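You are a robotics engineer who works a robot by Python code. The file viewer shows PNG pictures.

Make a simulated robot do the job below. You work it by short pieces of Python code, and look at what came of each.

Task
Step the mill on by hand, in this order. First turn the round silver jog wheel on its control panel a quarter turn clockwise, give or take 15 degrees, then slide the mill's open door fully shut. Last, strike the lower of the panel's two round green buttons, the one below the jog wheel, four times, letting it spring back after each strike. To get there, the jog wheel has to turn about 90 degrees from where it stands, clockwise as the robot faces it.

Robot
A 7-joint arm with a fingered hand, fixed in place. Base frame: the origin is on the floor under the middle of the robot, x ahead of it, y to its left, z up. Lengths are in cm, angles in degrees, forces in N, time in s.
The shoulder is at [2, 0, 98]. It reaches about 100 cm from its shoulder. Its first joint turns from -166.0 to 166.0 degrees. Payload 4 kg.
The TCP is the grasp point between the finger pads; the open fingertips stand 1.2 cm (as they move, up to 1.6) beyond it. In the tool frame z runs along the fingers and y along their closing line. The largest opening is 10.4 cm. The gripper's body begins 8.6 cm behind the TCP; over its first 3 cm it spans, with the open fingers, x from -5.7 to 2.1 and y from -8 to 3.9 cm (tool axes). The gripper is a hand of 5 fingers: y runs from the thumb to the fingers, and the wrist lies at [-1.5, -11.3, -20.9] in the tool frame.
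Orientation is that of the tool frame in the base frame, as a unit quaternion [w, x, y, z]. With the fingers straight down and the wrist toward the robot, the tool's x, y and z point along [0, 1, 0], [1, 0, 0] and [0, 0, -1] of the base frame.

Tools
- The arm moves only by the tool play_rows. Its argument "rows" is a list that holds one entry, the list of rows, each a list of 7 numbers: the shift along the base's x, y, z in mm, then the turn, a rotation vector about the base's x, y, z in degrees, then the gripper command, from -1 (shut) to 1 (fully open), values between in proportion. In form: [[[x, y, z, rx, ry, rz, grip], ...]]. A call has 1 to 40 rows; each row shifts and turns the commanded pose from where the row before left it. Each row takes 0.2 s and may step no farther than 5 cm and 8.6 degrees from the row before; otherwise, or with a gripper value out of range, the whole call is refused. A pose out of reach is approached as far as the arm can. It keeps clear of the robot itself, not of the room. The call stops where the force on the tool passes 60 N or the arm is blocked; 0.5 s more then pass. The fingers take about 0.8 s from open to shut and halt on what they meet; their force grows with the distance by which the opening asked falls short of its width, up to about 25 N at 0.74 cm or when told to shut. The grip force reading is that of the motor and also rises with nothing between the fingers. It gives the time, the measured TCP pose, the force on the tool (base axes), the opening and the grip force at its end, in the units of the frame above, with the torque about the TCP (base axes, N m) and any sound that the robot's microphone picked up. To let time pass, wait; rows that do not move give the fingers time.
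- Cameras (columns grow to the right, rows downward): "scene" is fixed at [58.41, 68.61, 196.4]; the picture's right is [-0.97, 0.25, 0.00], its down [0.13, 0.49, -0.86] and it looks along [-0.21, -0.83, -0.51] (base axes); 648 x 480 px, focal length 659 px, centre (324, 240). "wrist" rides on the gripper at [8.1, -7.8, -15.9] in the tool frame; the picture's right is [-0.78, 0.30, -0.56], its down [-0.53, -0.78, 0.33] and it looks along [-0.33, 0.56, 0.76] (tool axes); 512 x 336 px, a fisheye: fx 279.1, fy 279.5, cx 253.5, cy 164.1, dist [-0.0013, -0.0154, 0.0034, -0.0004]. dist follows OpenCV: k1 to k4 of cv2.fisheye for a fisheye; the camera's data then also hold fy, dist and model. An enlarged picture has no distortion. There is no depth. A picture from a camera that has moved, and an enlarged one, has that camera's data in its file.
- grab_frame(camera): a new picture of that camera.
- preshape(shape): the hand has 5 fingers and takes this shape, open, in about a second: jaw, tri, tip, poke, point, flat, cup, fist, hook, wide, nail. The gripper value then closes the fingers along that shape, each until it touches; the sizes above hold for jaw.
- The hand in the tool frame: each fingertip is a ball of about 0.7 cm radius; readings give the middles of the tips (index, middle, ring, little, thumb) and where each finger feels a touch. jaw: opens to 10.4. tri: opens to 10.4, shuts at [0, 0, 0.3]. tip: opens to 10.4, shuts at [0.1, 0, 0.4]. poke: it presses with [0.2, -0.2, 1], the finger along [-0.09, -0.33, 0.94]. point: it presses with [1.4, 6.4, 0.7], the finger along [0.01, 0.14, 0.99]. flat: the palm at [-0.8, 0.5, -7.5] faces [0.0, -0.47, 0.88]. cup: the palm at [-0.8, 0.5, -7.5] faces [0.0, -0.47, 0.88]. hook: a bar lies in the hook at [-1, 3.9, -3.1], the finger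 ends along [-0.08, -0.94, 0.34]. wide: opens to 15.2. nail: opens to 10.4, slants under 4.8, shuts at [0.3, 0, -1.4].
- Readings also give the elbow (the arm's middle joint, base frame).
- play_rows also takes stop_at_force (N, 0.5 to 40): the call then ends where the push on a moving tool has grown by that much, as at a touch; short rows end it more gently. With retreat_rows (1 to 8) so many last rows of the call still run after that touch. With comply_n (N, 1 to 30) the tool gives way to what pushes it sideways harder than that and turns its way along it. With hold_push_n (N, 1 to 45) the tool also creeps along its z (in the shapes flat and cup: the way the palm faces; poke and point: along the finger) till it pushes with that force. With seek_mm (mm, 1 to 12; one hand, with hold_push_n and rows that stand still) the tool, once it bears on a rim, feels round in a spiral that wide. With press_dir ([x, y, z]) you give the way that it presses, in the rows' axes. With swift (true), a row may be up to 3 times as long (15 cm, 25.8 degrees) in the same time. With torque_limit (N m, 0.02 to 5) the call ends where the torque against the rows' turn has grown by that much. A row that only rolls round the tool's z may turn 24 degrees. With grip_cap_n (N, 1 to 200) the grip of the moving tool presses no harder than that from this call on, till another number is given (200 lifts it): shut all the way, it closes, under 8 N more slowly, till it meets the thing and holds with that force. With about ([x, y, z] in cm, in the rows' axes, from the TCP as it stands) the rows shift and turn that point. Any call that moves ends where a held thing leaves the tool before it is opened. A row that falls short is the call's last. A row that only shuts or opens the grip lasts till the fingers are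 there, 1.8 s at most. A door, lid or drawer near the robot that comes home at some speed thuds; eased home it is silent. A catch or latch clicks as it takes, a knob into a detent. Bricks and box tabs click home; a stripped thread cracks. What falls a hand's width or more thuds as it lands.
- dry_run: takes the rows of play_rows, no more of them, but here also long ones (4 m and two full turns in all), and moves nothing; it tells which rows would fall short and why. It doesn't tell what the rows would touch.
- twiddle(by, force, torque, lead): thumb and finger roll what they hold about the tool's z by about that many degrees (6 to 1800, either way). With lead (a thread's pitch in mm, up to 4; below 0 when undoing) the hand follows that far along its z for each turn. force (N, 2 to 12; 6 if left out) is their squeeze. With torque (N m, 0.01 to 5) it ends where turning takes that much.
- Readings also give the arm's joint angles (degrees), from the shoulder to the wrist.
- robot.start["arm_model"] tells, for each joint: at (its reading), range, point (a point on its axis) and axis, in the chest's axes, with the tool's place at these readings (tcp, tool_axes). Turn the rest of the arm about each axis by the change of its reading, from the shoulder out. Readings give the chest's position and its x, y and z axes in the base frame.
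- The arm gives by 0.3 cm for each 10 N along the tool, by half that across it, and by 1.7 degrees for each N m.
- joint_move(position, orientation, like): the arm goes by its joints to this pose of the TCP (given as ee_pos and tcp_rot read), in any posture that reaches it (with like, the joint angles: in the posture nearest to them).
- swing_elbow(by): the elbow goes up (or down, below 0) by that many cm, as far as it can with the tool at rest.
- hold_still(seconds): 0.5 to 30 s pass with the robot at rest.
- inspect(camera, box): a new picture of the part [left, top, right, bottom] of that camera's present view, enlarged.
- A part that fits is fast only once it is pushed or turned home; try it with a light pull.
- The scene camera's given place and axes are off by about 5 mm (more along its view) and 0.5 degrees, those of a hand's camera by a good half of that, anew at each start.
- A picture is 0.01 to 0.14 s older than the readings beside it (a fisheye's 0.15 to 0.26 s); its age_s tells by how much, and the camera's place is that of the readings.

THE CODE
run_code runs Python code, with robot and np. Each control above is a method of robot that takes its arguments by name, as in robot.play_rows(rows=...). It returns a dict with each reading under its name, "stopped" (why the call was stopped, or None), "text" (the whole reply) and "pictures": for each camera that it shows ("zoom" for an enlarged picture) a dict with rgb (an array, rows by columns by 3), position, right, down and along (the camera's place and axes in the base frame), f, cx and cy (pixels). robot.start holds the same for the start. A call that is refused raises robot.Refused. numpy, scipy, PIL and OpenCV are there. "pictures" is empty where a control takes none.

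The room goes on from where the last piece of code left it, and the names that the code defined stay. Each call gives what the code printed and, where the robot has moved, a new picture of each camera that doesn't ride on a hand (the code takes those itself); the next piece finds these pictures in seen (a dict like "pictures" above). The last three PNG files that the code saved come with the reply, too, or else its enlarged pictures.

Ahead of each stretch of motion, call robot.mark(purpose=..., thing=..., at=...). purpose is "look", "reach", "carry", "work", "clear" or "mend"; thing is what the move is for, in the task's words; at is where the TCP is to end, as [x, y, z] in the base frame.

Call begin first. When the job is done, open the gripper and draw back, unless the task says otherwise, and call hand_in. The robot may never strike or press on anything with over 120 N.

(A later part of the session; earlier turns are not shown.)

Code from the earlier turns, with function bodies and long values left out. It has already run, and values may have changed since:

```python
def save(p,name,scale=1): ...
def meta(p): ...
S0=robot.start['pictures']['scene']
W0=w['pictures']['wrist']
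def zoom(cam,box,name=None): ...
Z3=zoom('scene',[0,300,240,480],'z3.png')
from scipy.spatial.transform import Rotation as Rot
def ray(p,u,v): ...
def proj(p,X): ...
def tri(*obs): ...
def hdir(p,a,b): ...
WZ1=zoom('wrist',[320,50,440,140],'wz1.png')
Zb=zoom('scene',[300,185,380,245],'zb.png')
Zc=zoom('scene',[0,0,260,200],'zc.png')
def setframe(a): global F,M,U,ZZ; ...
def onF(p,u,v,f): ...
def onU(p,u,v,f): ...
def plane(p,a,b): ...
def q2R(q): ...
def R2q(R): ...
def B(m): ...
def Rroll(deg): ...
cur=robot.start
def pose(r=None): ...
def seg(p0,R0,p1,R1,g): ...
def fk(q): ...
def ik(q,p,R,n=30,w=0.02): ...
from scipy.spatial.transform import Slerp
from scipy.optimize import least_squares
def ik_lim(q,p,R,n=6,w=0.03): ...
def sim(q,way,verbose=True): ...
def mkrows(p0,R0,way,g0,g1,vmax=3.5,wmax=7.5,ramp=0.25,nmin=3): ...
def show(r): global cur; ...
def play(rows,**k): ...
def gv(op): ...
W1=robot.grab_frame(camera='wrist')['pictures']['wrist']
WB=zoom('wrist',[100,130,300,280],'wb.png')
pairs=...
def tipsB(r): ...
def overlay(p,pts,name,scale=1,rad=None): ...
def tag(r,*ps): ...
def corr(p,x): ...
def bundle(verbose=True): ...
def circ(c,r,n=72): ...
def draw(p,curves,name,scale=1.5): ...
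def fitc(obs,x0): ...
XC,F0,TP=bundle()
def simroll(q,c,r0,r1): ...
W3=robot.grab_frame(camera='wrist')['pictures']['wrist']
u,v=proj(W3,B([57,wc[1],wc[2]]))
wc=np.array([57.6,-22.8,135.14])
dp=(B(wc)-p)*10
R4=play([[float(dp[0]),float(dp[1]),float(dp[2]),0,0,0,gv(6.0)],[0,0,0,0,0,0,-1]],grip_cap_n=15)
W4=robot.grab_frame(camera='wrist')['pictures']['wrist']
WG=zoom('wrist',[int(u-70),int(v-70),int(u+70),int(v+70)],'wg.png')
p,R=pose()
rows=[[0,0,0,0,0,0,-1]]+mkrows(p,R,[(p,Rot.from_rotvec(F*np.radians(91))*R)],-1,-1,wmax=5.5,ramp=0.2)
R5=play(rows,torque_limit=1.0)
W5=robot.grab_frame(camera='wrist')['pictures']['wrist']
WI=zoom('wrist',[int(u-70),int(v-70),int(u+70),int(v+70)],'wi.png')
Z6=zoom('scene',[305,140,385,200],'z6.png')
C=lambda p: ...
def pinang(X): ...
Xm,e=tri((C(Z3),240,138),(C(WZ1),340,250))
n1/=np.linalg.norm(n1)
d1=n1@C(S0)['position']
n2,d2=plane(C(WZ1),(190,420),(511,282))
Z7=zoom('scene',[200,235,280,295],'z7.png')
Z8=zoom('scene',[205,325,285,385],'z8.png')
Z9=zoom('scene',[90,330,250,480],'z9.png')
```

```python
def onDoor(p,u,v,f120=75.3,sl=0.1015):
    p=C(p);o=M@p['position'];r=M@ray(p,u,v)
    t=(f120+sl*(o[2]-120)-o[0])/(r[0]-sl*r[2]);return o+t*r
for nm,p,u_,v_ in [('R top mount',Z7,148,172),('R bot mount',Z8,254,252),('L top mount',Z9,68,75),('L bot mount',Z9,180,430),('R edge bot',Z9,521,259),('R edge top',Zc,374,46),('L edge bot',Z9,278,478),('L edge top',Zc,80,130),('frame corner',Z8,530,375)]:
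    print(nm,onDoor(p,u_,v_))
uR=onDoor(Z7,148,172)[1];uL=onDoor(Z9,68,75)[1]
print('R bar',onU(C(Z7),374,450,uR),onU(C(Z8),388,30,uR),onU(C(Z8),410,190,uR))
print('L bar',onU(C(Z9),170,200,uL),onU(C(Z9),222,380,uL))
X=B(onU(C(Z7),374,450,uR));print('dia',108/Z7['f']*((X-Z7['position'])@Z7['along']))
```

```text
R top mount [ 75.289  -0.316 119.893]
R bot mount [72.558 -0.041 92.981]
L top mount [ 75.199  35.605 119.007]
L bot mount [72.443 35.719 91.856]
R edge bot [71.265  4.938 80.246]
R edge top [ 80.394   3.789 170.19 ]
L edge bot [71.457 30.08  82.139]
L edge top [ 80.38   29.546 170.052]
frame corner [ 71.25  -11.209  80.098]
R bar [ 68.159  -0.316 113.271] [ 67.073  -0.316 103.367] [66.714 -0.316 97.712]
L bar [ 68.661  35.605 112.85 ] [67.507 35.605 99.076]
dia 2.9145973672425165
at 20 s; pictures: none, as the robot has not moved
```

```python
RD=Rot.from_rotvec(U*np.radians(5.8))*Rroll(90)
p,R=pose();m=M@p
back=B([51.5,m[1],m[2]]);preH=B([60.5,-0.2,108.8])
way=[(B([54.5,m[1],m[2]]),R),(B([51.3,m[1]+1.0,m[2]-0.7]),R),(B([50.5,-12,124]),Rot.from_rotvec(U*np.radians(3))*Rroll(90)),(B([55,-2.5,112]),RD),(preH,RD)]
rows=[[0,0,0,0,0,0,gv(7.6)]]+mkrows(p,R,way,gv(7.6),gv(9.0),vmax=3.2)
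A=np.array(rows);print(len(rows));print((M@(p+np.cumsum(A[:,:3],0)/10).T).T.round(1))
h=B([68.6,-0.2,108]);h2=B([68.6,26,108])
print(robot.dry_run(rows=[rows+[seg(preH,RD,h,RD,0),seg(h,RD,h2,RD,0)]])['text'])
sim(np.array(cur['joint angles']),way+[(h,RD),(h2,RD)])
```

```text
20
[[ 57.5 -22.7 135.2]
 [ 57.1 -22.8 135.2]
 [ 56.2 -22.8 135.2]
 [ 54.6 -22.7 135.2]
 [ 52.4 -22.2 134.9]
 [ 50.3 -21.  133.8]
 [ 49.3 -19.2 132.1]
 [ 49.2 -17.  129.8]
 [ 49.7 -14.7 127.2]
 [ 50.4 -12.4 124.5]
 [ 51.  -10.2 121.8]
 [ 51.4  -8.1 119.2]
 [ 52.   -6.2 116.8]
 [ 52.9  -4.5 114.6]
 [ 54.3  -3.  112.7]
 [ 56.1  -1.9 111.1]
 [ 57.9  -1.1 110.1]
 [ 59.3  -0.6 109.4]
 [ 60.2  -0.3 108.9]
 [ 60.5  -0.2 108.8]]
every row is in reach
fingertips at the last pose, as now bent (base frame): [[65.0, -32.9, 108.8], [64.6, -32.9, 107.0], [62.9, -25.6, 106.1], [62.4, -25.1, 105.1], [69.2, -28.4, 107.9]]
[ 84.  -5.  15.  98.  82. -14.  11.] elbow [ -1.   4. 136.] wrist [ 34. -11. 134.] err 0.0 travel 16
[ 82. -10.  13. 103.  80. -13.  13.] elbow [ -4.   6. 135.] wrist [ 30. -10. 133.] err 0.0 travel 21
[ 74. -13.  20. 120.  68. -31.  29.] elbow [ -6.   6. 135.] wrist [ 30.  -1. 124.] err 0.0 travel 81
[ 63.   6.  33. 123.  66. -59.  38.] elbow [  5.   0. 136.] wrist [ 34.   9. 113.] err 0.0 travel 84
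[ 59.  19.  32. 115.  62. -66.  39.] elbow [ 13.  -1. 134.] wrist [ 40.  11. 109.] err 0.0 travel 37
[ 56.  30.  29. 101.  60. -65.  34.] elbow [ 20.  -2. 131.] wrist [ 48.  11. 109.] err 0.0 travel 38
[ 26.  45.  30.  77.  71. -87.  22.] elbow [ 27.  10. 125.] wrist [ 48.  37. 109.] err 0.0 travel 118
total 398.3571519722817
at 20 s; pictures: scene
```

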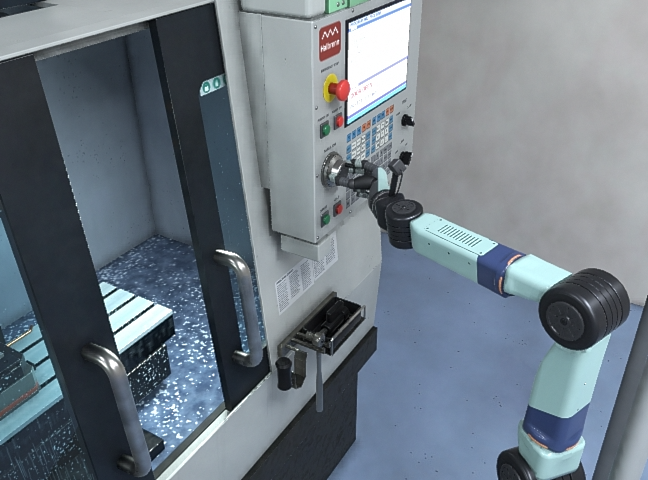

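```python
robot.mark(purpose='clear',thing='jog wheel',at=[float(x) for x in back])
play([[0,0,0,0,0,0,gv(7.6)]]+mkrows(p,R,[(back,R)],gv(7.6),gv(8.6),vmax=2.0),grip_cap_n=200)
robot.mark(purpose='reach',thing="door handle",at=[float(x) for x in h])
show(robot.preshape(shape='jaw'))
p,R=pose()
way=[(B([51.5,-12,124]),Rot.from_rotvec(U*np.radians(3))*Rroll(90)),(B([55,-2.5,112]),RD),(preH,RD)]
R6=play(mkrows(p,R,way,1,gv(8.0),vmax=3.8))
W6=robot.grab_frame(camera='wrist')['pictures']['wrist'];tag(R6,W6)
bar=[B([67.6+0.1015*(z-106),-0.2,z]) for z in np.linspace(93,120,20)]
draw(W6,[bar],'w6.png',2)
Z10=zoom('scene',[305,140,385,200],'z10.png')
```

```text
stopped: None | t 22.7 | mach [ 51.638 -22.664 135.23 ] | F(mach) [-0.852  0.845  0.3  ] | T [0.014 0.    0.01 ] | open 8.78 grip 0.1
time: 22.7
ee_pos: [20.28, -52.62, 135.23]
tcp_rot: [0.268, 0.65, -0.278, 0.655]
force: [0.0, 1.2, 0.3]
torque: [0.01, -0.01, 0.01]
opening: 8.78
gripper_force: 0.1
shape: tri
fingertips: [[0.87, 5.1, 0.38], [-0.91, 5.05, 0.42], [-2.52, -0.74, -5.6], [-3.61, -0.78, -6.19], [0.01, -5.11, 0.36]]
joint angles: [92.3, -9.9, 20.0, 101.7, 82.4, -9.9, 12.0]
elbow: [2.24, 6.28, 135.5]
joints allow a turn about the tool's z of: [0.0, 0.0]
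chest position: [0.01, -0.02, 97.99]
chest axes: [[1.0, 0.0, 0.0], [0.0, 1.0, 0.0], [0.0, 0.0, 1.0]]
stopped: None | t 23.6 | mach [ 51.638 -22.664 135.23 ] | F(mach) [ 0.708 -0.28   0.7  ] | T [0.028 0.    0.04 ] | open 9.73 grip 0.0
time: 23.6
ee_pos: [20.28, -52.62, 135.23]
tcp_rot: [0.268, 0.65, -0.279, 0.654]
force: [0.3, -0.7, 0.7]
torque: [0.02, -0.02, 0.04]
opening: 9.73
gripper_force: 0.0
shape: jaw
fingertips: [[0.61, 5.78, 0.34], [-1.13, 5.84, 0.32], [-2.8, 4.92, 0.17], [-4.25, 4.49, -1.42], [0.05, -5.98, 0.09]]
joint angles: [92.3, -9.9, 20.0, 101.7, 82.5, -9.9, 11.9]
elbow: [2.24, 6.28, 135.5]
chest position: [0.01, -0.02, 97.99]
chest axes: [[1.0, 0.0, 0.0], [0.0, 1.0, 0.0], [0.0, 0.0, 1.0]]
stopped: None | t 27.0 | mach [ 60.594  -0.404 108.66 ] | F(mach) [-0.002  0.566  0.   ] | T [-0.014 -0.     0.01 ] | open 7.97 grip 0.0
time: 27.0
ee_pos: [42.39, -43.3, 108.66]
tcp_rot: [0.255, 0.685, -0.285, 0.62]
force: [0.4, 0.4, 0.0]
torque: [-0.01, 0.01, 0.01]
opening: 7.97
gripper_force: 0.0
shape: jaw
fingertips: [[0.64, 4.57, 0.38], [-1.06, 4.78, 0.42], [-2.65, 4.77, -0.04], [-4.18, 4.53, -1.28], [0.03, -4.64, 0.3]]
joint angles: [67.7, 21.3, 42.5, 114.9, 60.2, -69.3, 37.1]
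elbow: [7.29, -12.73, 133.69]
joints allow a turn about the tool's z of: [360.0, -260.0]
chest position: [0.01, -0.02, 97.99]
chest axes: [[1.0, 0.0, 0.0], [0.0, 1.0, 0.0], [0.0, 0.0, 1.0]]
at 27 s; pictures: scene, w6.png, z10.png
```

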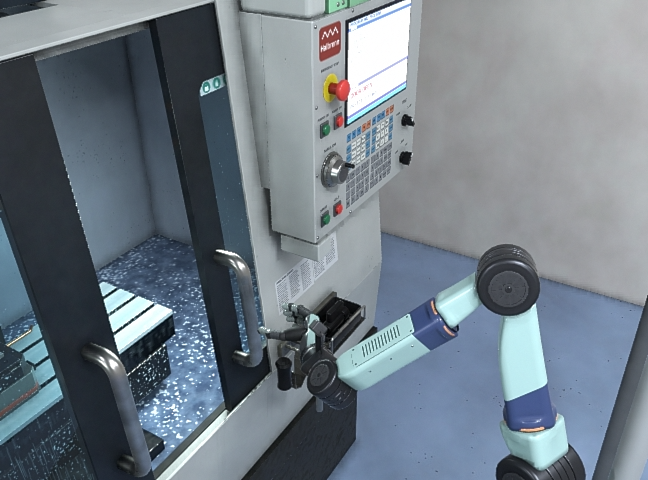

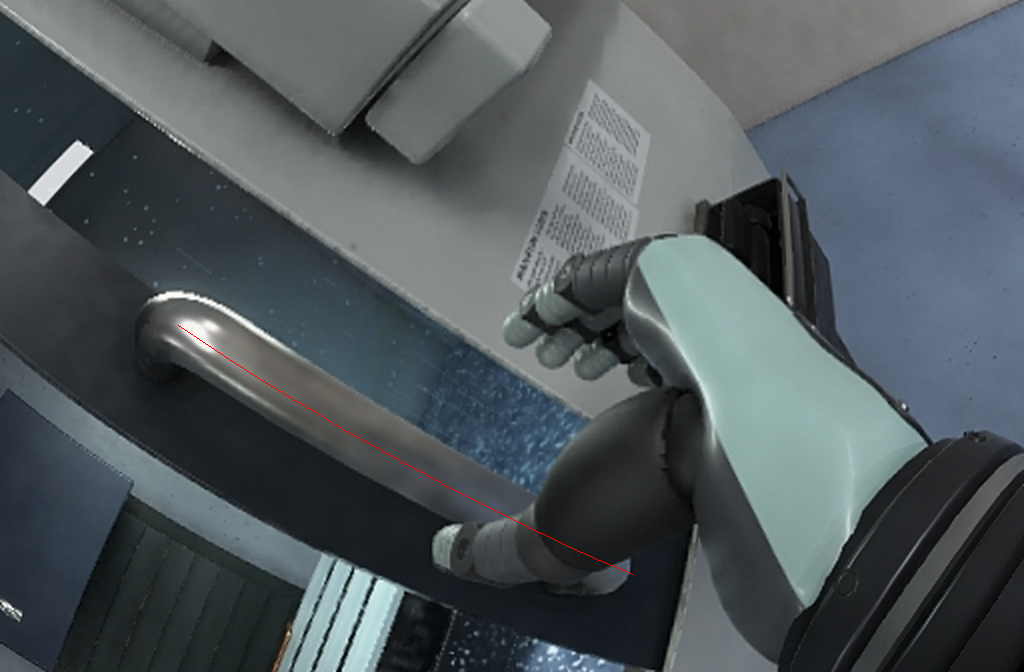

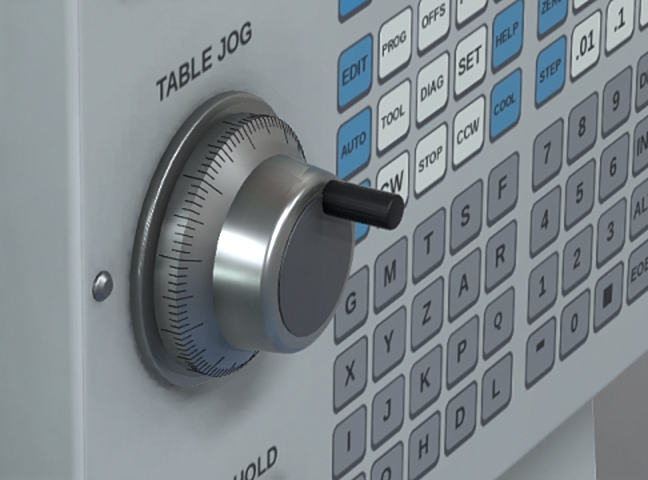

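```python
WJ=zoom('wrist',[100,140,280,290],'wj.png');tag(R6,WJ);print(meta(WJ))
```

```text
{'position': array([ 37.26, -27.2 , 118.32]), 'right': array([-0.655,  0.242, -0.716]), 'down': array([ 0.747,  0.354, -0.563]), 'along': array([ 0.117, -0.903, -0.413]), 'f': 662.6, 'cx': 443.9, 'cy': 105.9, 'age_s': 0.24, 'toolR': Rotation.from_matrix(array([[ 0.069, -0.707,  0.704],
                            [-0.074, -0.707, -0.703],
                            [ 0.995, -0.004, -0.101]]))}
at 27 s; pictures: wj.png
```

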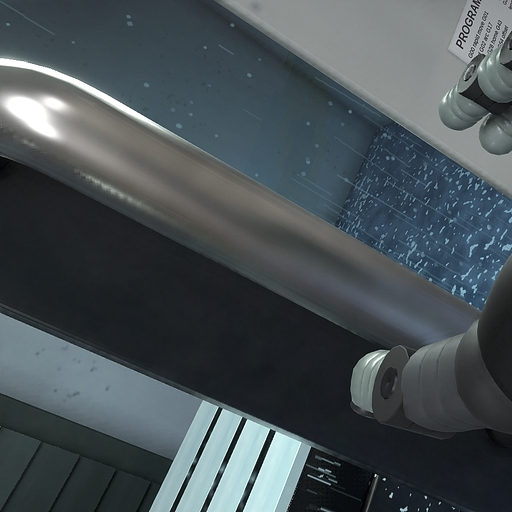

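```python
edges=[(WJ,[(180,138),(300,207),(440,287),(120,213),(240,275),(350,333)]),(Z7,[(313,420),(427,420),(320,478),(433,478)]),(Z8,[(330,10),(436,10),(352,170),(456,170)])]
def res(v):
    c=np.array([v[0],v[1],108]);d=np.array([v[2],0,1]);d/=np.linalg.norm(d);r=[]
    for p_,pts in edges:
        pc=C(p_)
        for a_,b_ in pts:
            n=np.cross(M@ray(pc,a_,b_),d);n/=np.linalg.norm(n);r.append(abs((M@pc['position']-c)@n)-v[3])
    return r
s=least_squares(res,[67.8,-0.3,0.1,1.5]);print(s.x,s.fun)
barF,barU=s.x[:2]
print('R edge by wrist',onDoor(WJ,100,352),onDoor(WJ,330,455))
```

```text
[67.692 -0.34   0.089  1.497] [ 0.028  0.017  0.018 -0.016  0.005  0.064  0.002  0.03   0.075 -0.051
 -0.131  0.048  0.003 -0.091]
R edge by wrist [ 74.515   4.406 112.264] [ 73.451   4.58  101.783]
at 27 s; pictures: none, as the robot has not moved
```

```python
h=B([68.6,-0.34,107.9])
robot.mark(purpose='reach',thing="door handle",at=[float(x) for x in h])
p,R=pose()
rows=mkrows(p,R,[(h,RD)],gv(8.0),gv(6.0),vmax=2.2)+[[0,0,0,0,0,0,-1]]
R7=play(rows)
W7=robot.grab_frame(camera='wrist')['pictures']['wrist'];tag(R7,W7);save(W7,'w7.png',2)
Z11=zoom('scene',[190,270,330,375],'z11.png')
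```

```text
stopped: None | t 30.7 | mach [ 68.542  -0.316 107.86 ] | F(mach) [ 5.45  -1.322  0.3  ] | T [-0.198  0.042  0.01 ] | open 1.45 grip 24.7
time: 30.7
ee_pos: [48.05, -48.88, 107.86]
tcp_rot: [0.258, 0.687, -0.282, 0.618]
force: [2.9, -4.8, 0.3]
torque: [-0.11, 0.17, 0.01]
opening: 1.45
gripper_force: 24.7
shape: jaw
fingertips: [[0.62, 1.15, 0.39], [-1.22, 1.29, 0.34], [-2.64, 1.6, 0.04], [-4.3, 1.88, -1.2], [0.0, -1.49, 0.22]]
touch: [[0.68, 1.16, -0.32], [-1.14, 0.93, 0.06], [-2.67, 1.2, -0.23], [-4.31, 1.59, -1.19], [0.06, -1.46, -0.61]]
joint angles: [64.2, 32.5, 40.1, 101.2, 56.2, -69.4, 31.5]
elbow: [11.01, -18.35, 130.18]
joints allow a turn about the tool's z of: [360.0, -360.0]
chest position: [0.02, -0.04, 97.99]
chest axes: [[1.0, 0.0, -0.0001], [0.0, 1.0, 0.0002], [0.0001, -0.0002, 1.0]]
at 31 s; pictures: scene, w7.png, z11.png
```

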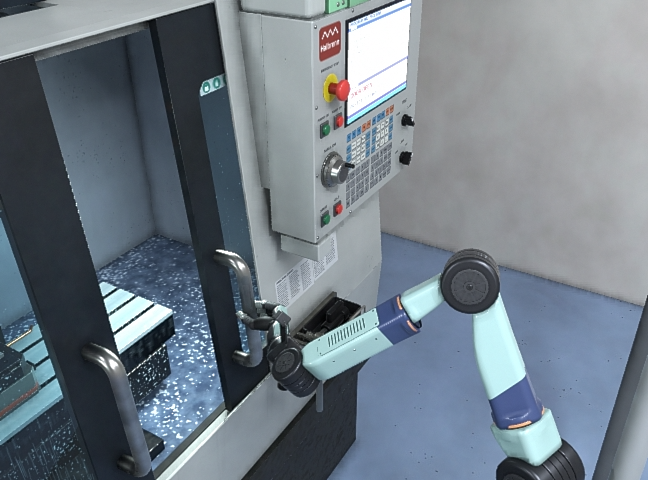

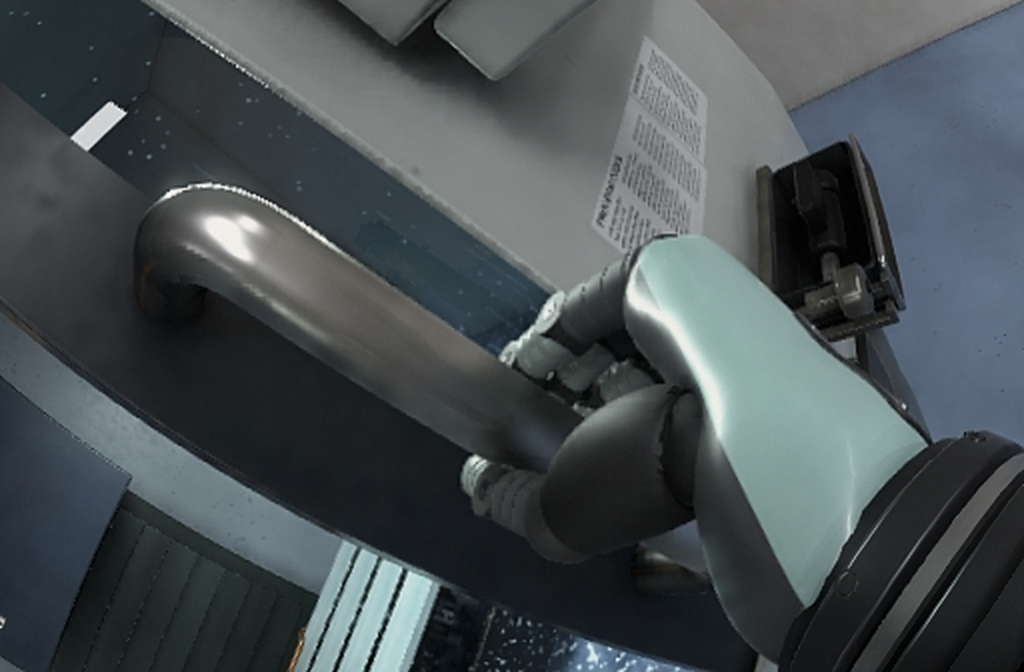

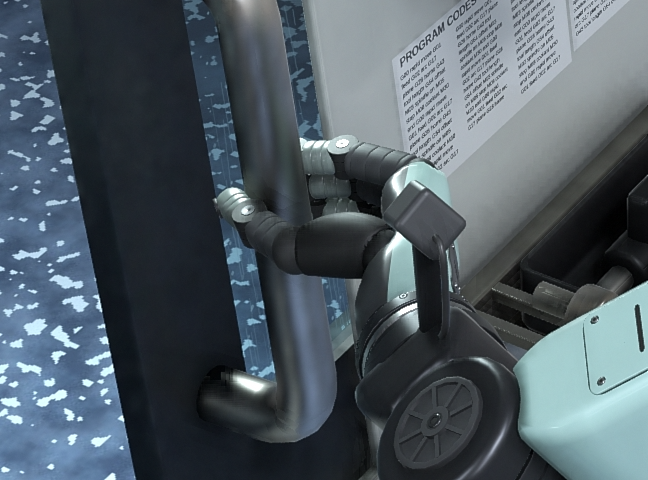

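```python
p,R=pose()
robot.mark(purpose='work',thing="mill's door",at=[float(x) for x in p+U*25.3])
R8=play(mkrows(p,R,[(p+U*23.2,R)],-1,-1,vmax=1.9))
W8=robot.grab_frame(camera='wrist')['pictures']['wrist'];tag(R8,W8);save(W8,'w8.png',2)
Z12=zoom('scene',[0,0,160,120],'z12.png')
```

```text
stopped: None | t 34.4 | mach [ 68.805  22.37  107.87 ] | F(mach) [  4.428 -11.013   0.   ] | T [-0.318 -0.022  0.12 ] | open 1.36 grip 25.0
time: 34.4
ee_pos: [64.34, -33.09, 107.87]
tcp_rot: [0.263, 0.685, -0.285, 0.617]
force: [-4.7, -10.9, 0.0]
torque: [-0.24, 0.21, 0.12]
opening: 1.36
gripper_force: 25.0
shape: jaw
fingertips: [[0.49, 1.26, 0.37], [-1.04, 1.18, 0.27], [-2.64, 1.6, 0.04], [-4.31, 2.07, -1.21], [0.01, -1.18, 0.1]]
touch: [[0.62, 1.35, -0.58], [-1.11, 1.05, -0.3], [-2.74, 1.25, -0.39], [-4.3, 1.78, -1.22], [0.02, -1.16, -0.83]]
joint angles: [37.0, 46.1, 42.7, 81.4, 62.8, -91.3, 21.1]
elbow: [24.03, -16.35, 124.1]
joints allow a turn about the tool's z of: [220.0, -360.0]
chest position: [-0.0, -0.05, 97.99]
chest axes: [[1.0, 0.0, 0.0001], [0.0, 1.0, 0.0004], [-0.0001, -0.0004, 1.0]]
at 34 s; pictures: scene, w8.png, z12.png
```

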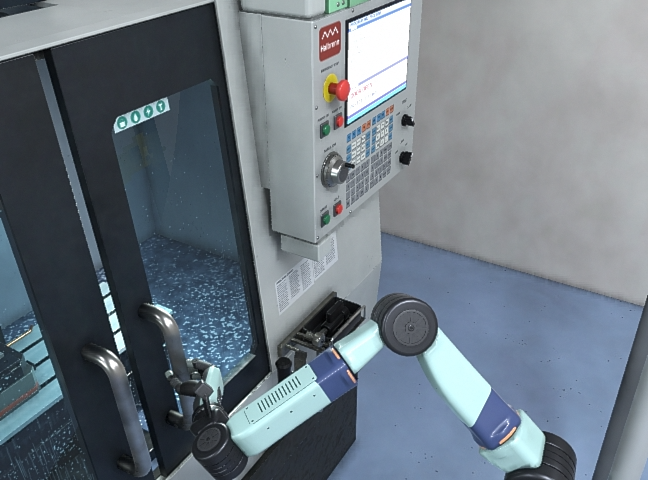

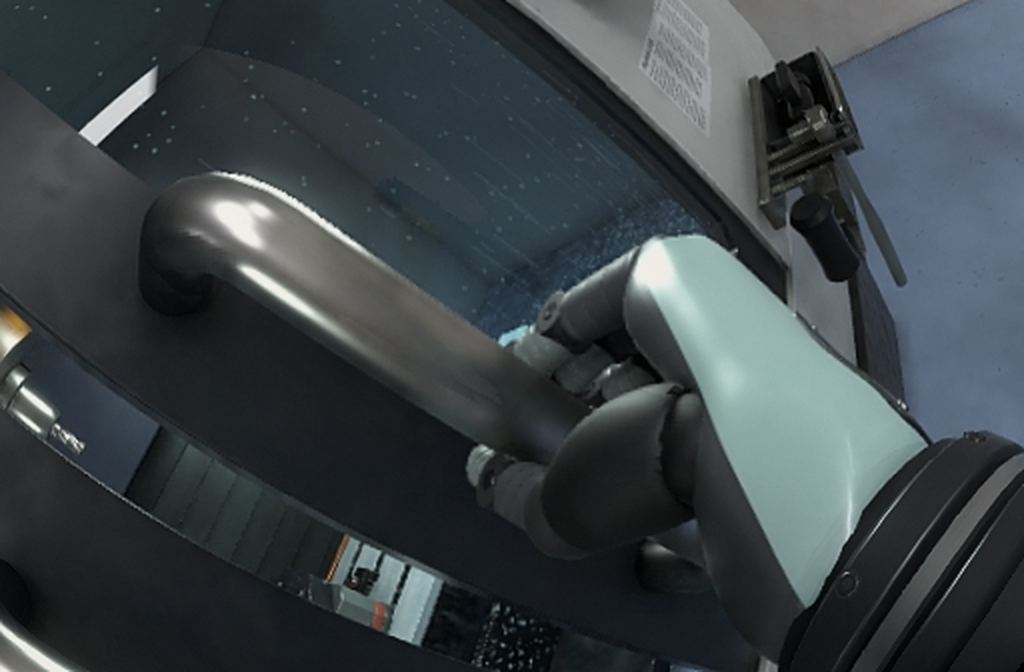

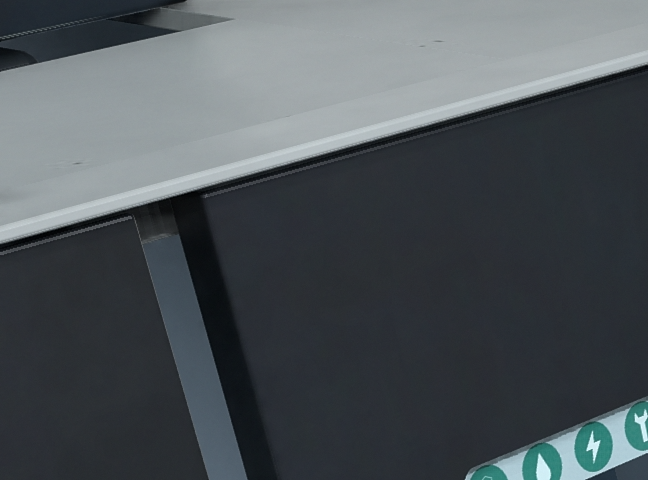

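```python
gap=onDoor(Z12,134,217)[1]-onDoor(Z12,204,196)[1];print('gap',gap)
p,R=pose()
robot.mark(purpose='work',thing="mill's door",at=[float(x) for x in p+U*gap])
n=int(np.ceil((gap+1.2)/0.4))
R9=play([[float(x) for x in U*4]+[0,0,0,-1]]*n,stop_at_force=16)
W9=robot.grab_frame(camera='wrist')['pictures']['wrist'];tag(R9,W9);save(W9,'w9.png',2)
Z13=zoom('scene',[0,0,160,120],'z13.png')
Z14=zoom('scene',[330,40,430,130],'z14.png')
```

```text
gap 3.1743254142356605
stopped: stopped in row 11: the force on the tool changed by as much as was asked; the commanded pose now lies on the row's line, as far along as the tool got | t 37.2 | mach [ 69.127  25.192 107.85 ] | F(mach) [ 5.882 -3.159 -0.1  ] | T [-0.007 -0.035  0.08 ] | open 1.39 grip 25.0
time: 37.2
ee_pos: [66.57, -31.33, 107.85]
tcp_rot: [0.266, 0.683, -0.285, 0.617]
force: [1.9, -6.4, -0.1]
torque: [-0.03, -0.02, 0.08]
opening: 1.39
gripper_force: 25.0
shape: jaw
fingertips: [[0.63, 1.25, 0.44], [-1.04, 0.92, 0.21], [-2.9, 1.38, -0.03], [-4.34, 2.41, -1.22], [-0.05, -0.68, 0.05]]
touch: [[0.74, 1.95, -1.32], [-1.13, 1.27, -0.49], [-2.76, 1.49, -0.63], [-4.31, 1.9, -1.4], [-0.02, -0.82, -1.0]]
joint angles: [32.9, 48.5, 41.7, 76.6, 62.8, -92.9, 19.5]
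elbow: [25.84, -15.46, 123.21]
joints allow a turn about the tool's z of: [220.0, -210.0]
chest position: [0.01, -0.03, 97.99]
chest axes: [[1.0, 0.0001, 0.0], [-0.0001, 1.0, 0.0002], [0.0, -0.0002, 1.0]]
heard: thud
stopped in row 11: the force on the tool changed by as much as was asked; the commanded pose now lies on the row's line, as far along as the tool got
at 37 s; pictures: scene, w9.png, z13.png, z14.png
```

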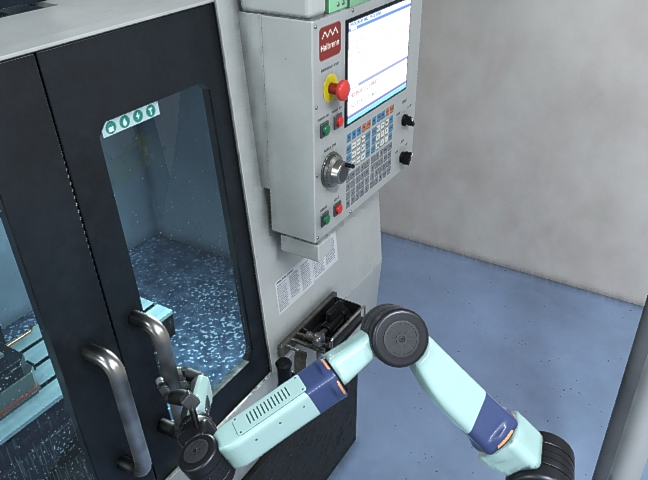

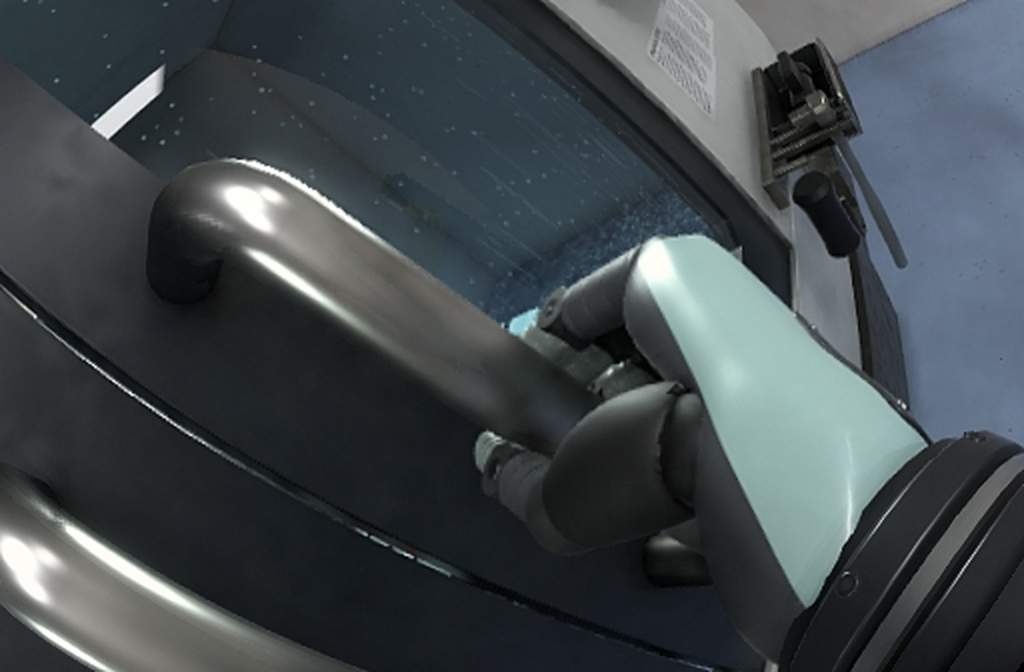

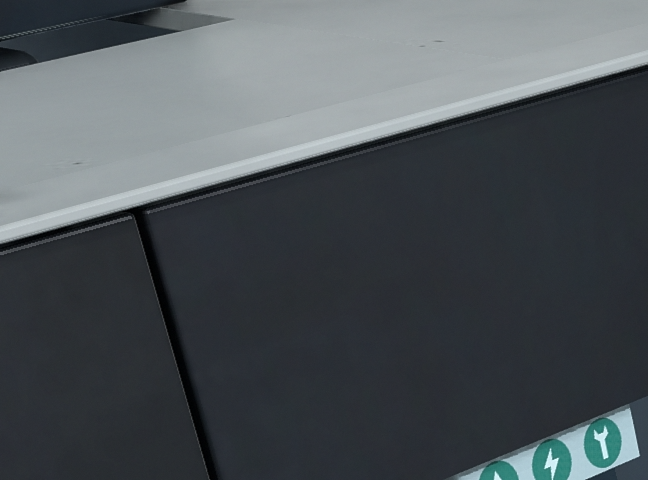

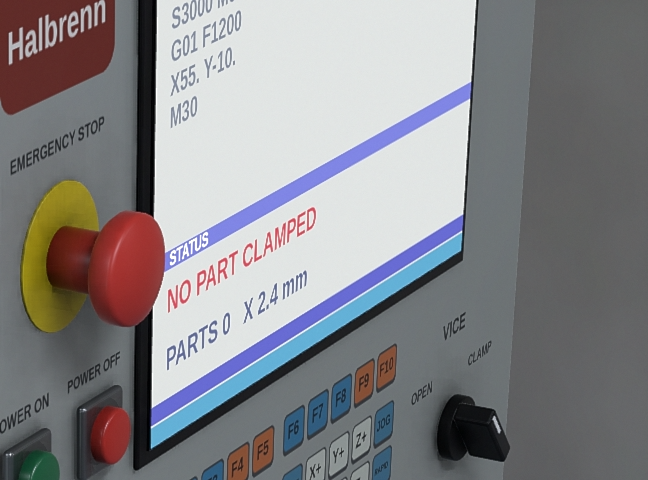

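```python
WK=zoom('wrist',[130,220,250,320],'wk.png');tag(R9,WK)
Z15=zoom('scene',[120,420,200,480],'z15.png')
WL=zoom('wrist',[230,150,330,220],'wl.png')
print(onDoor(Z13,134,217),onDoor(Z13,146,213))
print('lower seam',[onDoor(W0,a_/2,b_/2,f120=73.5) for a_,b_ in ((500,380),(580,341))])
print('L edge W0',onDoor(WZ1,190,420),onDoor(WZ1,511,282))
```

```text
[ 80.378  29.521 170.033] [ 80.381  28.983 170.055]
lower seam [array([67.53 , 30.488, 61.179]), array([69.45 , 30.859, 80.098])]
L edge W0 [ 74.033  29.751 107.517] [ 76.038  29.594 127.269]
at 37 s; pictures: wk.png, z15.png, wl.png
```

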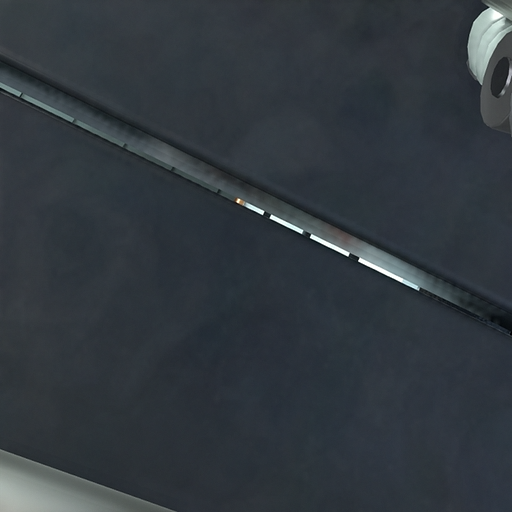

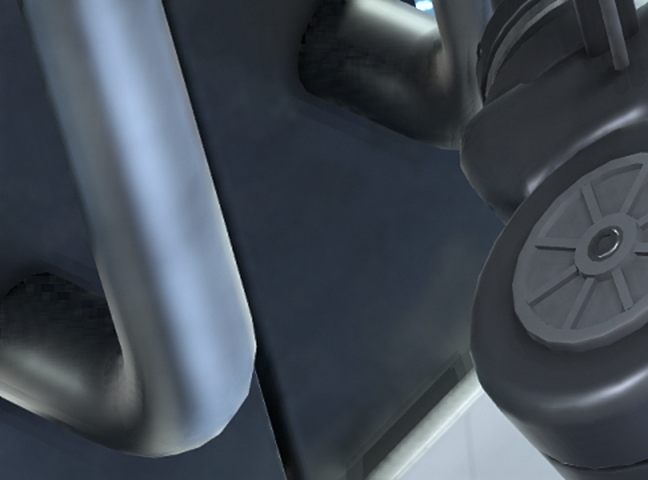

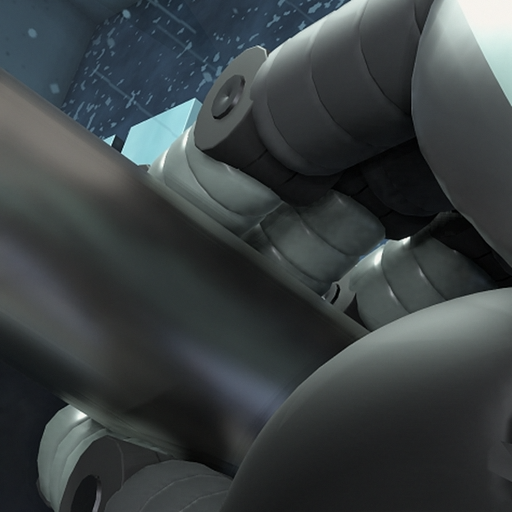

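```python
pairs['start top']=[(Zb,225,277),(W5,648/2,598/2),(WB,428,356)]
pairs['poweron top'].append((W5,188/2,363/2));pairs['screw mid']+= [(W5,397/2,572/2),(W3,355/2,351/2)]
pairs['screw up']+=[(W5,20/2,346/2),(W3,484/2,121/2)]
for k in ('start top','poweron top','screw mid','screw up','hold top'):
    X,e=tri(*[(C(p_),a_,b_) for p_,a_,b_ in pairs[k]]);print(k,M@X,e)
fd=np.array([-0.09,-0.33,0.94]);fd/=np.linalg.norm(fd);TIP=np.array([0.2,-0.2,1.0])
Rr=Rroll(90);ax=np.cross(Rr.apply(fd),F);RP=Rot.from_rotvec(ax/np.linalg.norm(ax)*np.arcsin(np.linalg.norm(ax)))*Rr
btn=np.array([59.5,-20.1,124.2])
tcp_for=lambda m: B(m)-RP.apply(TIP)
p,R=pose();back=p-R.apply([0,0,9.0])
pre=tcp_for(btn-[3.0,0,0])
rows1=[[0,0,0,0,0,0,gv(7.0)]]+mkrows(p,R,[(back,R)],gv(7.0),gv(8.5),vmax=2.6)
Rm=Slerp([0,1],Rot.concatenate([R,RP]))
way=[(B([54.5,3,117]),Rm(0.55)),(B([53.2,-15,123]),Rm(0.95)),(pre,RP)]
rows2=mkrows(back,R,way,1,1,vmax=4.0)
print(len(rows1),len(rows2),robot.dry_run(rows=[rows1+rows2+[seg(pre,RP,pre+4*F,RP,1)]])['text'])
sim(np.array(cur['joint angles']),[(back,R)]+way)
print((M@(back+np.cumsum(np.array(rows2)[:,:3],0)/10).T).T.round(1))
```

```text
start top [ 59.325 -19.886 124.382] [0.1, 0.15, 0.12]
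poweron top [ 59.489 -20.097 145.521] [0.05, 0.06, 0.15, 0.17]
screw mid [ 60.26  -17.319 135.968] [0.02, 0.11, 0.19, 0.15, 0.14]
screw up [ 60.275 -17.34  151.018] [0.05, 0.07, 0.25, 0.15, 0.22]
hold top [ 59.404 -25.642 124.172] [0.04, 0.04]
6 17 every row is in reach
fingertips at the last pose, as now bent (base frame): [[26.7, -56.8, 124.5], [27.1, -56.6, 122.8], [26.5, -56.8, 121.0], [25.3, -56.2, 119.4], [28.4, -55.6, 123.9]]
[ 26.  36.  33.  91.  75. -94.  27.] elbow [ 23.   9. 129.] wrist [ 39.  37. 109.] err 0.0 travel 63
[ 40.  10.  23. 113.  78. -80.  33.] elbow [  8.   2. 135.] wrist [ 36.  18. 115.] err 0.0 travel 95
[ 54.   2.  10. 113.  71. -62.  34.] elbow [  3.   1. 136.] wrist [ 37.   2. 120.] err 0.0 travel 63
[ 57.   6.   7. 108.  68. -57.  35.] elbow [  5.   1. 136.] wrist [ 40.  -2. 121.] err 0.0 travel 25
total 248.09076365526894
[[ 60.1  24.9 108.9]
 [ 59.8  23.7 109.3]
 [ 59.3  21.7 110.1]
 [ 58.5  18.8 111.1]
 [ 57.7  15.4 112.4]
 [ 56.8  11.9 113.7]
 [ 55.9   8.3 115. ]
 [ 55.    4.8 116.3]
 [ 54.    1.1 117.7]
 [ 53.1  -2.5 119.1]
 [ 52.5  -6.2 120.4]
 [ 52.3  -9.9 121.6]
 [ 52.8 -13.5 122.6]
 [ 53.7 -16.3 123.3]
 [ 54.7 -18.4 123.6]
 [ 55.3 -19.6 123.8]
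 [ 55.5 -20.  123.9]]
at 37 s; pictures: scene
```

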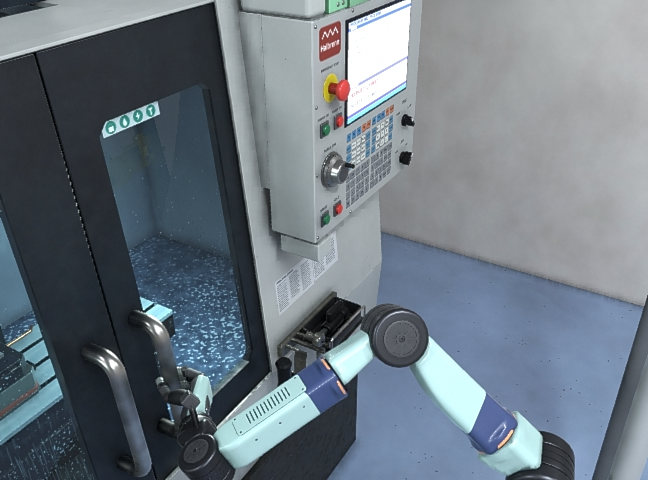

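```python
btn=np.array([59.35,-20.0,124.3])
robot.mark(purpose='clear',thing="door handle",at=[float(x) for x in back])
play(rows1)
Z16=zoom('scene',[0,0,160,120],'z16.png')
robot.mark(purpose='reach',thing="lower green button",at=[float(x) for x in tcp_for(btn)])
show(robot.preshape(shape='poke'))
p,R=pose();pre=tcp_for(btn-[2.2,0,0])
way=[(B([55,3,117]),Rm(0.55)),(B([54,-15,123]),Rm(0.95)),(pre,RP)]
R10=play(mkrows(p,R,way,1,1,vmax=4.0))
W10=robot.grab_frame(camera='wrist')['pictures']['wrist'];tag(R10,W10)
draw(W10,[circ(btn,1.15)],'w10.png',2)
Z17=zoom('scene',[300,185,380,245]);draw(Z17,[circ(btn,1.15)],'z17.png')
```

```text
stopped: None | t 40.8 | mach [ 59.975  25.651 108.68 ] | F(mach) [-0.069 -0.495  1.2  ] | T [ 0.021  0.007 -0.02 ] | open 8.4 grip 0.1
time: 40.8
ee_pos: [60.45, -24.51, 108.68]
tcp_rot: [0.266, 0.683, -0.285, 0.618]
force: [-0.4, -0.3, 1.2]
torque: [0.02, -0.01, -0.02]
opening: 8.4
gripper_force: 0.1
shape: jaw
fingertips: [[0.64, 5.02, 0.43], [-1.1, 4.91, 0.38], [-2.74, 4.88, 0.09], [-4.27, 5.02, -1.63], [-0.01, -5.11, 0.36]]
joint angles: [32.7, 40.1, 44.8, 91.1, 69.0, -99.8, 25.6]
elbow: [22.61, -13.32, 126.98]
joints allow a turn about the tool's z of: [210.0, -210.0]
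chest position: [0.01, -0.02, 97.99]
chest axes: [[1.0, 0.0, 0.0], [0.0, 1.0, 0.0], [0.0, 0.0, 1.0]]
stopped: None | t 42.4 | mach [ 60.017  25.665 108.69 ] | F(mach) [-0.35  -0.921  1.1  ] | T [-0.021 -0.007  0.03 ] | open 0.0 grip 0.0
time: 42.4
ee_pos: [60.49, -24.53, 108.69]
tcp_rot: [0.266, 0.683, -0.285, 0.618]
force: [-0.9, -0.4, 1.1]
torque: [-0.02, 0.01, 0.03]
opening: 0.0
gripper_force: 0.0
shape: poke
fingertips: [[0.15, 0.62, 0.48], [-0.86, -0.37, -4.02], [-2.51, -0.68, -5.21], [-3.97, -0.91, -5.36], [0.93, 0.02, -3.92]]
joint angles: [32.7, 40.2, 44.8, 91.0, 69.0, -99.9, 25.6]
elbow: [22.56, -13.44, 126.81]
chest position: [0.01, -0.02, 97.99]
chest axes: [[1.0, 0.0, 0.0], [0.0, 1.0, 0.0], [0.0, 0.0, 1.0]]
stopped: None | t 46.4 | mach [ 56.104 -20.037 124.05 ] | F(mach) [ 0.07   0.212 -0.4  ] | T [-0.028  0.014  0.04 ] | open 0.0 grip 0.0
time: 46.4
ee_pos: [25.29, -53.94, 124.05]
tcp_rot: [0.388, 0.569, -0.366, 0.625]
force: [0.2, 0.1, -0.4]
torque: [-0.01, 0.03, 0.04]
opening: 0.0
gripper_force: 0.0
shape: poke
fingertips: [[0.24, 0.01, 0.32], [-0.9, -0.42, -4.63], [-2.48, -0.76, -5.47], [-3.63, -0.89, -6.07], [0.61, -0.36, -4.08]]
joint angles: [81.2, 7.3, 32.8, 106.7, 67.0, -59.4, 32.6]
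elbow: [2.61, -4.76, 135.56]
joints allow a turn about the tool's z of: [70.0, -260.0]
chest position: [0.01, -0.02, 97.99]
chest axes: [[1.0, 0.0, 0.0], [0.0, 1.0, 0.0], [0.0, 0.0, 1.0]]
at 46 s; pictures: scene, z16.png, w10.png, z17.png
```

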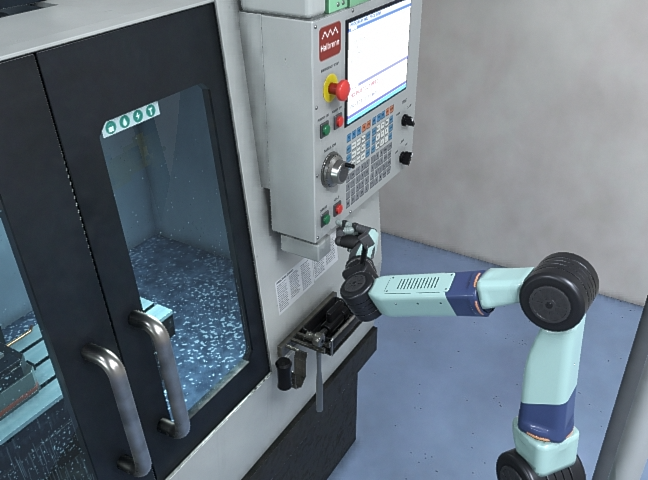

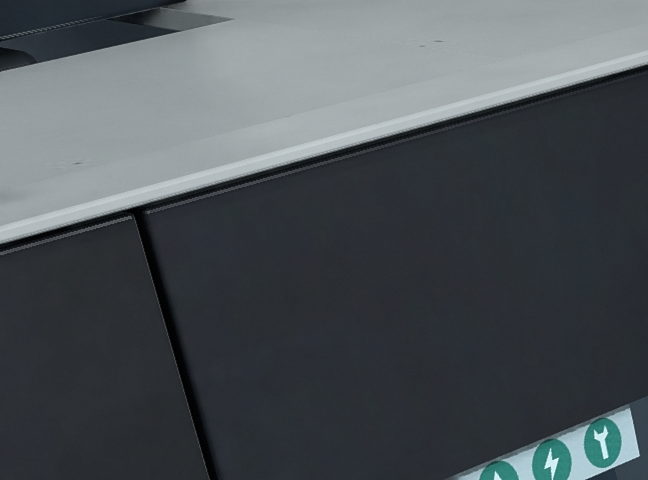

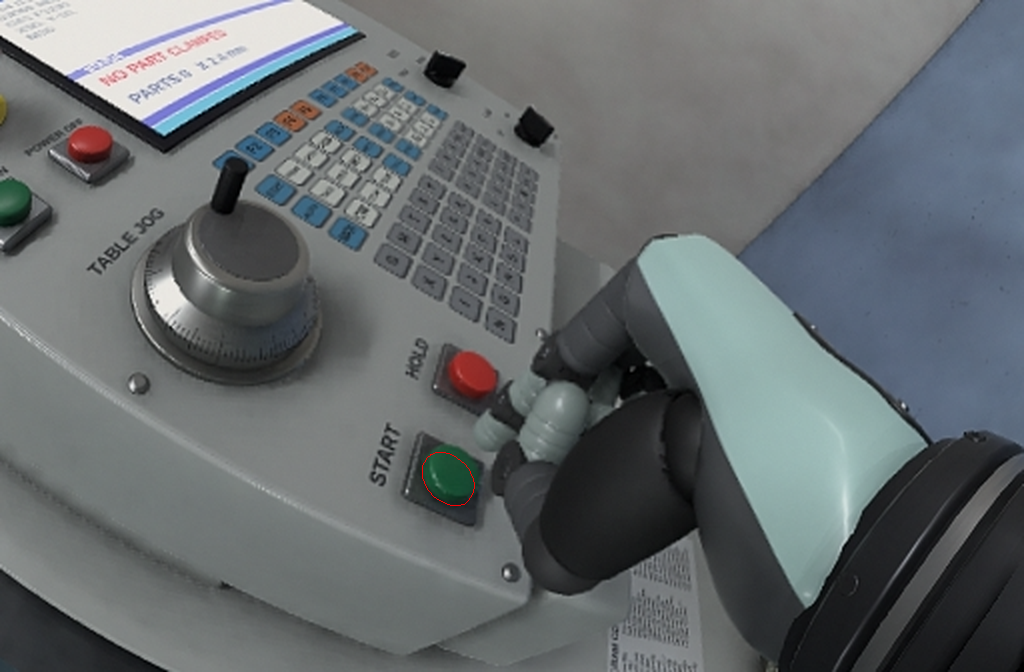

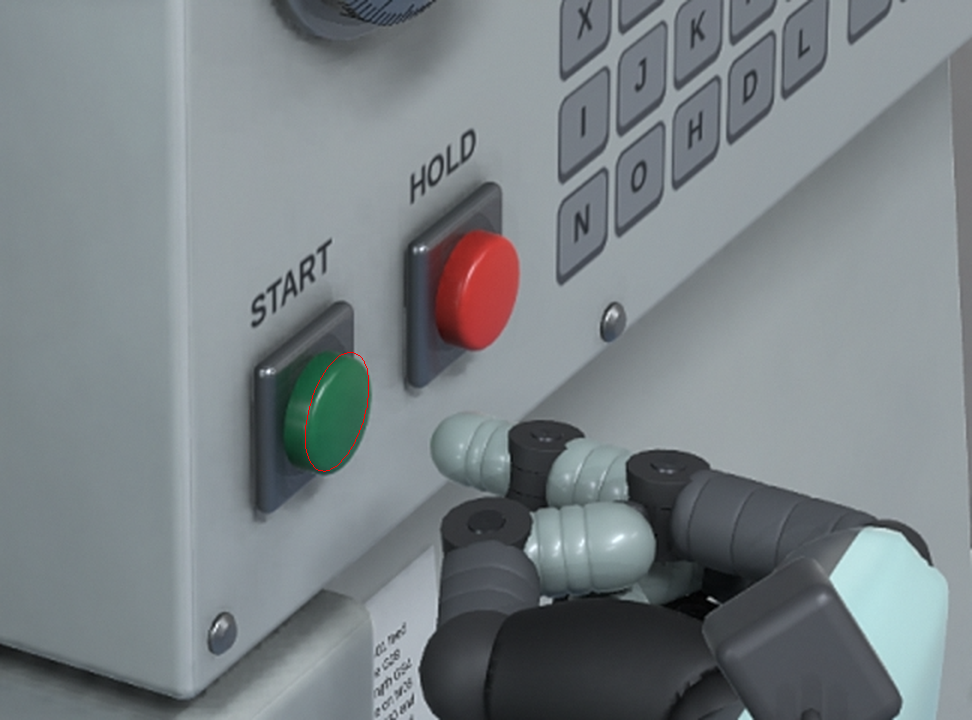

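```python
WM=zoom('wrist',[195,195,275,275],'wm.png');tag(R10,WM)
print('tip by readings',M@tipsB(R10)[0], proj(C(WM),tipsB(R10)[0]), proj(C(Z17),tipsB(R10)[0])*1.5)
```

```text
tip by readings [ 56.381 -20.149 124.316] [323.438 144.067] [478.201 447.702]
at 46 s; pictures: wm.png
```

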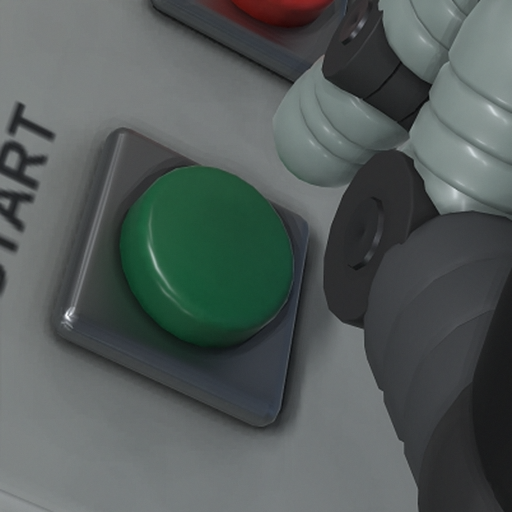

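```python
Xt,e1=tri((C(WM),323,137),(C(Z17),467/1.5,449/1.5));Xb,e2=tri((C(WM),222,243),(C(Z17),339/1.5,413/1.5))
print(M@Xt,e1,M@Xb,e2,M@(Xb-Xt))
```

```text
[ 56.818 -20.579 124.05 ] [0.1, 0.1] [ 59.784 -20.831 123.815] [0.06, 0.06] [ 2.966 -0.252 -0.235]
at 46 s; pictures: none, as the robot has not moved
```

```python
def row(m,g=1): return [float(x) for x in B(m)*10]+[0,0,0,g]
p,R=pose()
robot.mark(purpose='work',thing="lower green button",at=[float(x) for x in p+B([2.7,-0.15,-0.15])])
rows=[row([0.5,-0.05,-0.05])]*3+[row([0.45,0,0])]*6+[row([-0.9,0,0])]*2
R11=play(rows,stop_at_force=14,retreat_rows=2)
Z18=zoom('scene',[300,185,380,245],'z18.png');Z19=zoom('scene',[330,40,430,130],'z19.png')
```

```text
stopped: None | t 49.4 | mach [ 56.712 -20.048 123.89 ] | F(mach) [0.21  0.637 0.9  ] | T [ 0.021 -0.021 -0.03 ] | open 0.0 grip 0.1
time: 49.4
ee_pos: [25.71, -54.38, 123.89]
tcp_rot: [0.389, 0.568, -0.367, 0.626]
force: [0.6, 0.3, 0.9]
torque: [0.0, -0.03, -0.03]
opening: 0.0
gripper_force: 0.1
shape: poke
fingertips: [[0.25, 0.08, 0.3], [-0.9, -0.42, -4.63], [-2.48, -0.76, -5.47], [-3.63, -0.89, -6.07], [0.61, -0.36, -4.08]]
joint angles: [80.0, 8.5, 32.1, 105.8, 66.7, -60.3, 32.7]
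elbow: [3.25, -5.61, 135.23]
joints allow a turn about the tool's z of: [70.0, -260.0]
a touch in row 8; it went on from row 10
chest position: [0.01, -0.02, 97.99]
chest axes: [[1.0, 0.0, 0.0], [0.0, 1.0, 0.0], [0.0, 0.0, 1.0]]
heard: click
at 49 s; pictures: scene, z18.png, z19.png
```

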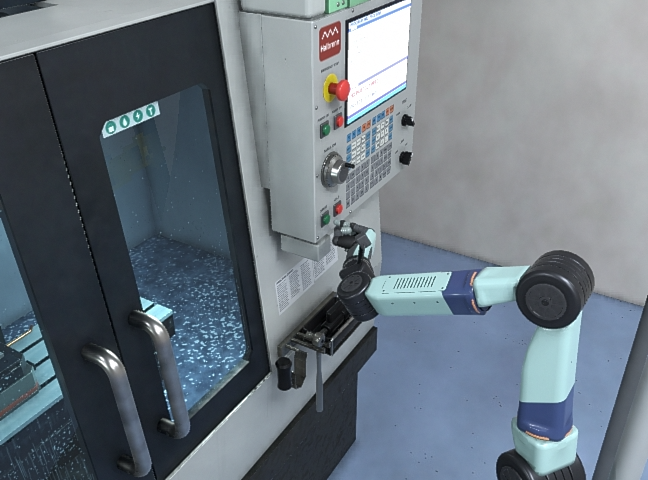

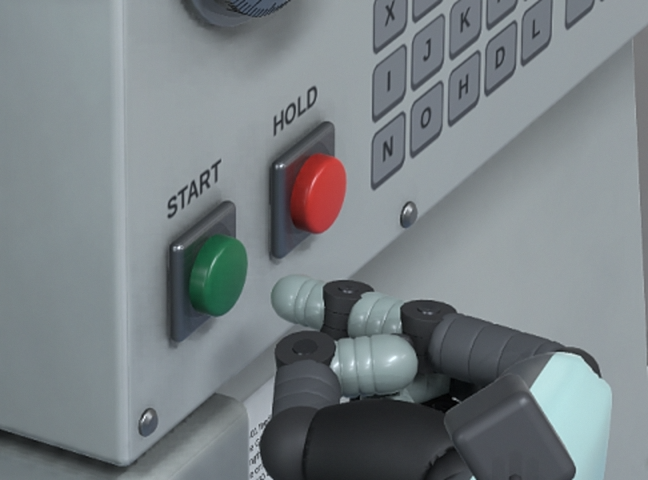

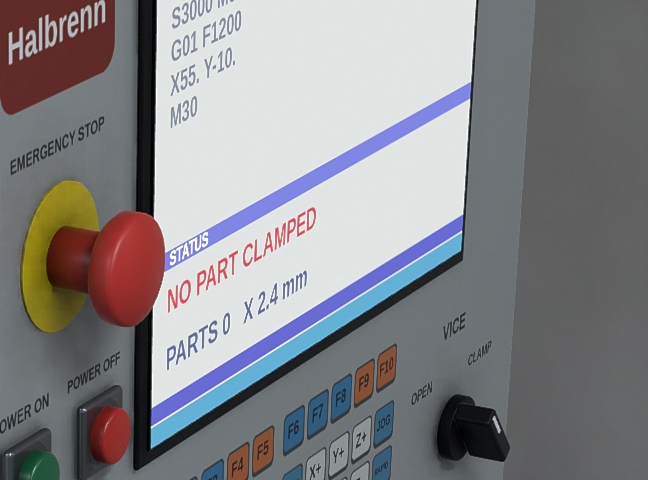

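```python
count=1
for i in range(3):
    p,R=pose();m=M@p
    robot.mark(purpose='work',thing="lower green button",at=[float(x) for x in B([58.6,-20.1,123.9])])
    du,dz=(-20.1-m[1])/3,(123.9-m[2])/3
    rows=[row([0.45,du,dz])]*3+[row([0.45,0,0])]*5+[row([-0.9,0,0])]*2
    r=robot.play_rows(rows=[rows],stop_at_force=14,retreat_rows=2);cur=r
    L=[l for l in r['text'].split('\n') if 'heard' in l or 'touch' in l or 'stopped' in l]
    print(i+2,M@pose()[0],r['force'],r['time'],L)
    if r['text'].count('click')!=1: break
    count+=1
print('count',count)
Z20=zoom('scene',[300,185,380,245],'z20.png');Z21=zoom('scene',[330,40,430,130],'z21.png')
```

```text
2 [ 56.889 -20.069 123.69 ] [0.5, -0.4, -0.2] 52.3 ['a touch in row 7; it went on from row 9', 'heard: click']
3 [ 56.783 -20.161 124.08 ] [0.1, 0.3, 0.5] 55.1 ['a touch in row 7; it went on from row 9', 'heard: click']
4 [ 56.776 -20.197 123.9  ] [0.1, -0.5, -0.4] 57.9 ['a touch in row 7; it went on from row 9', 'heard: click']
count 4
at 58 s; pictures: scene, z20.png, z21.png
```

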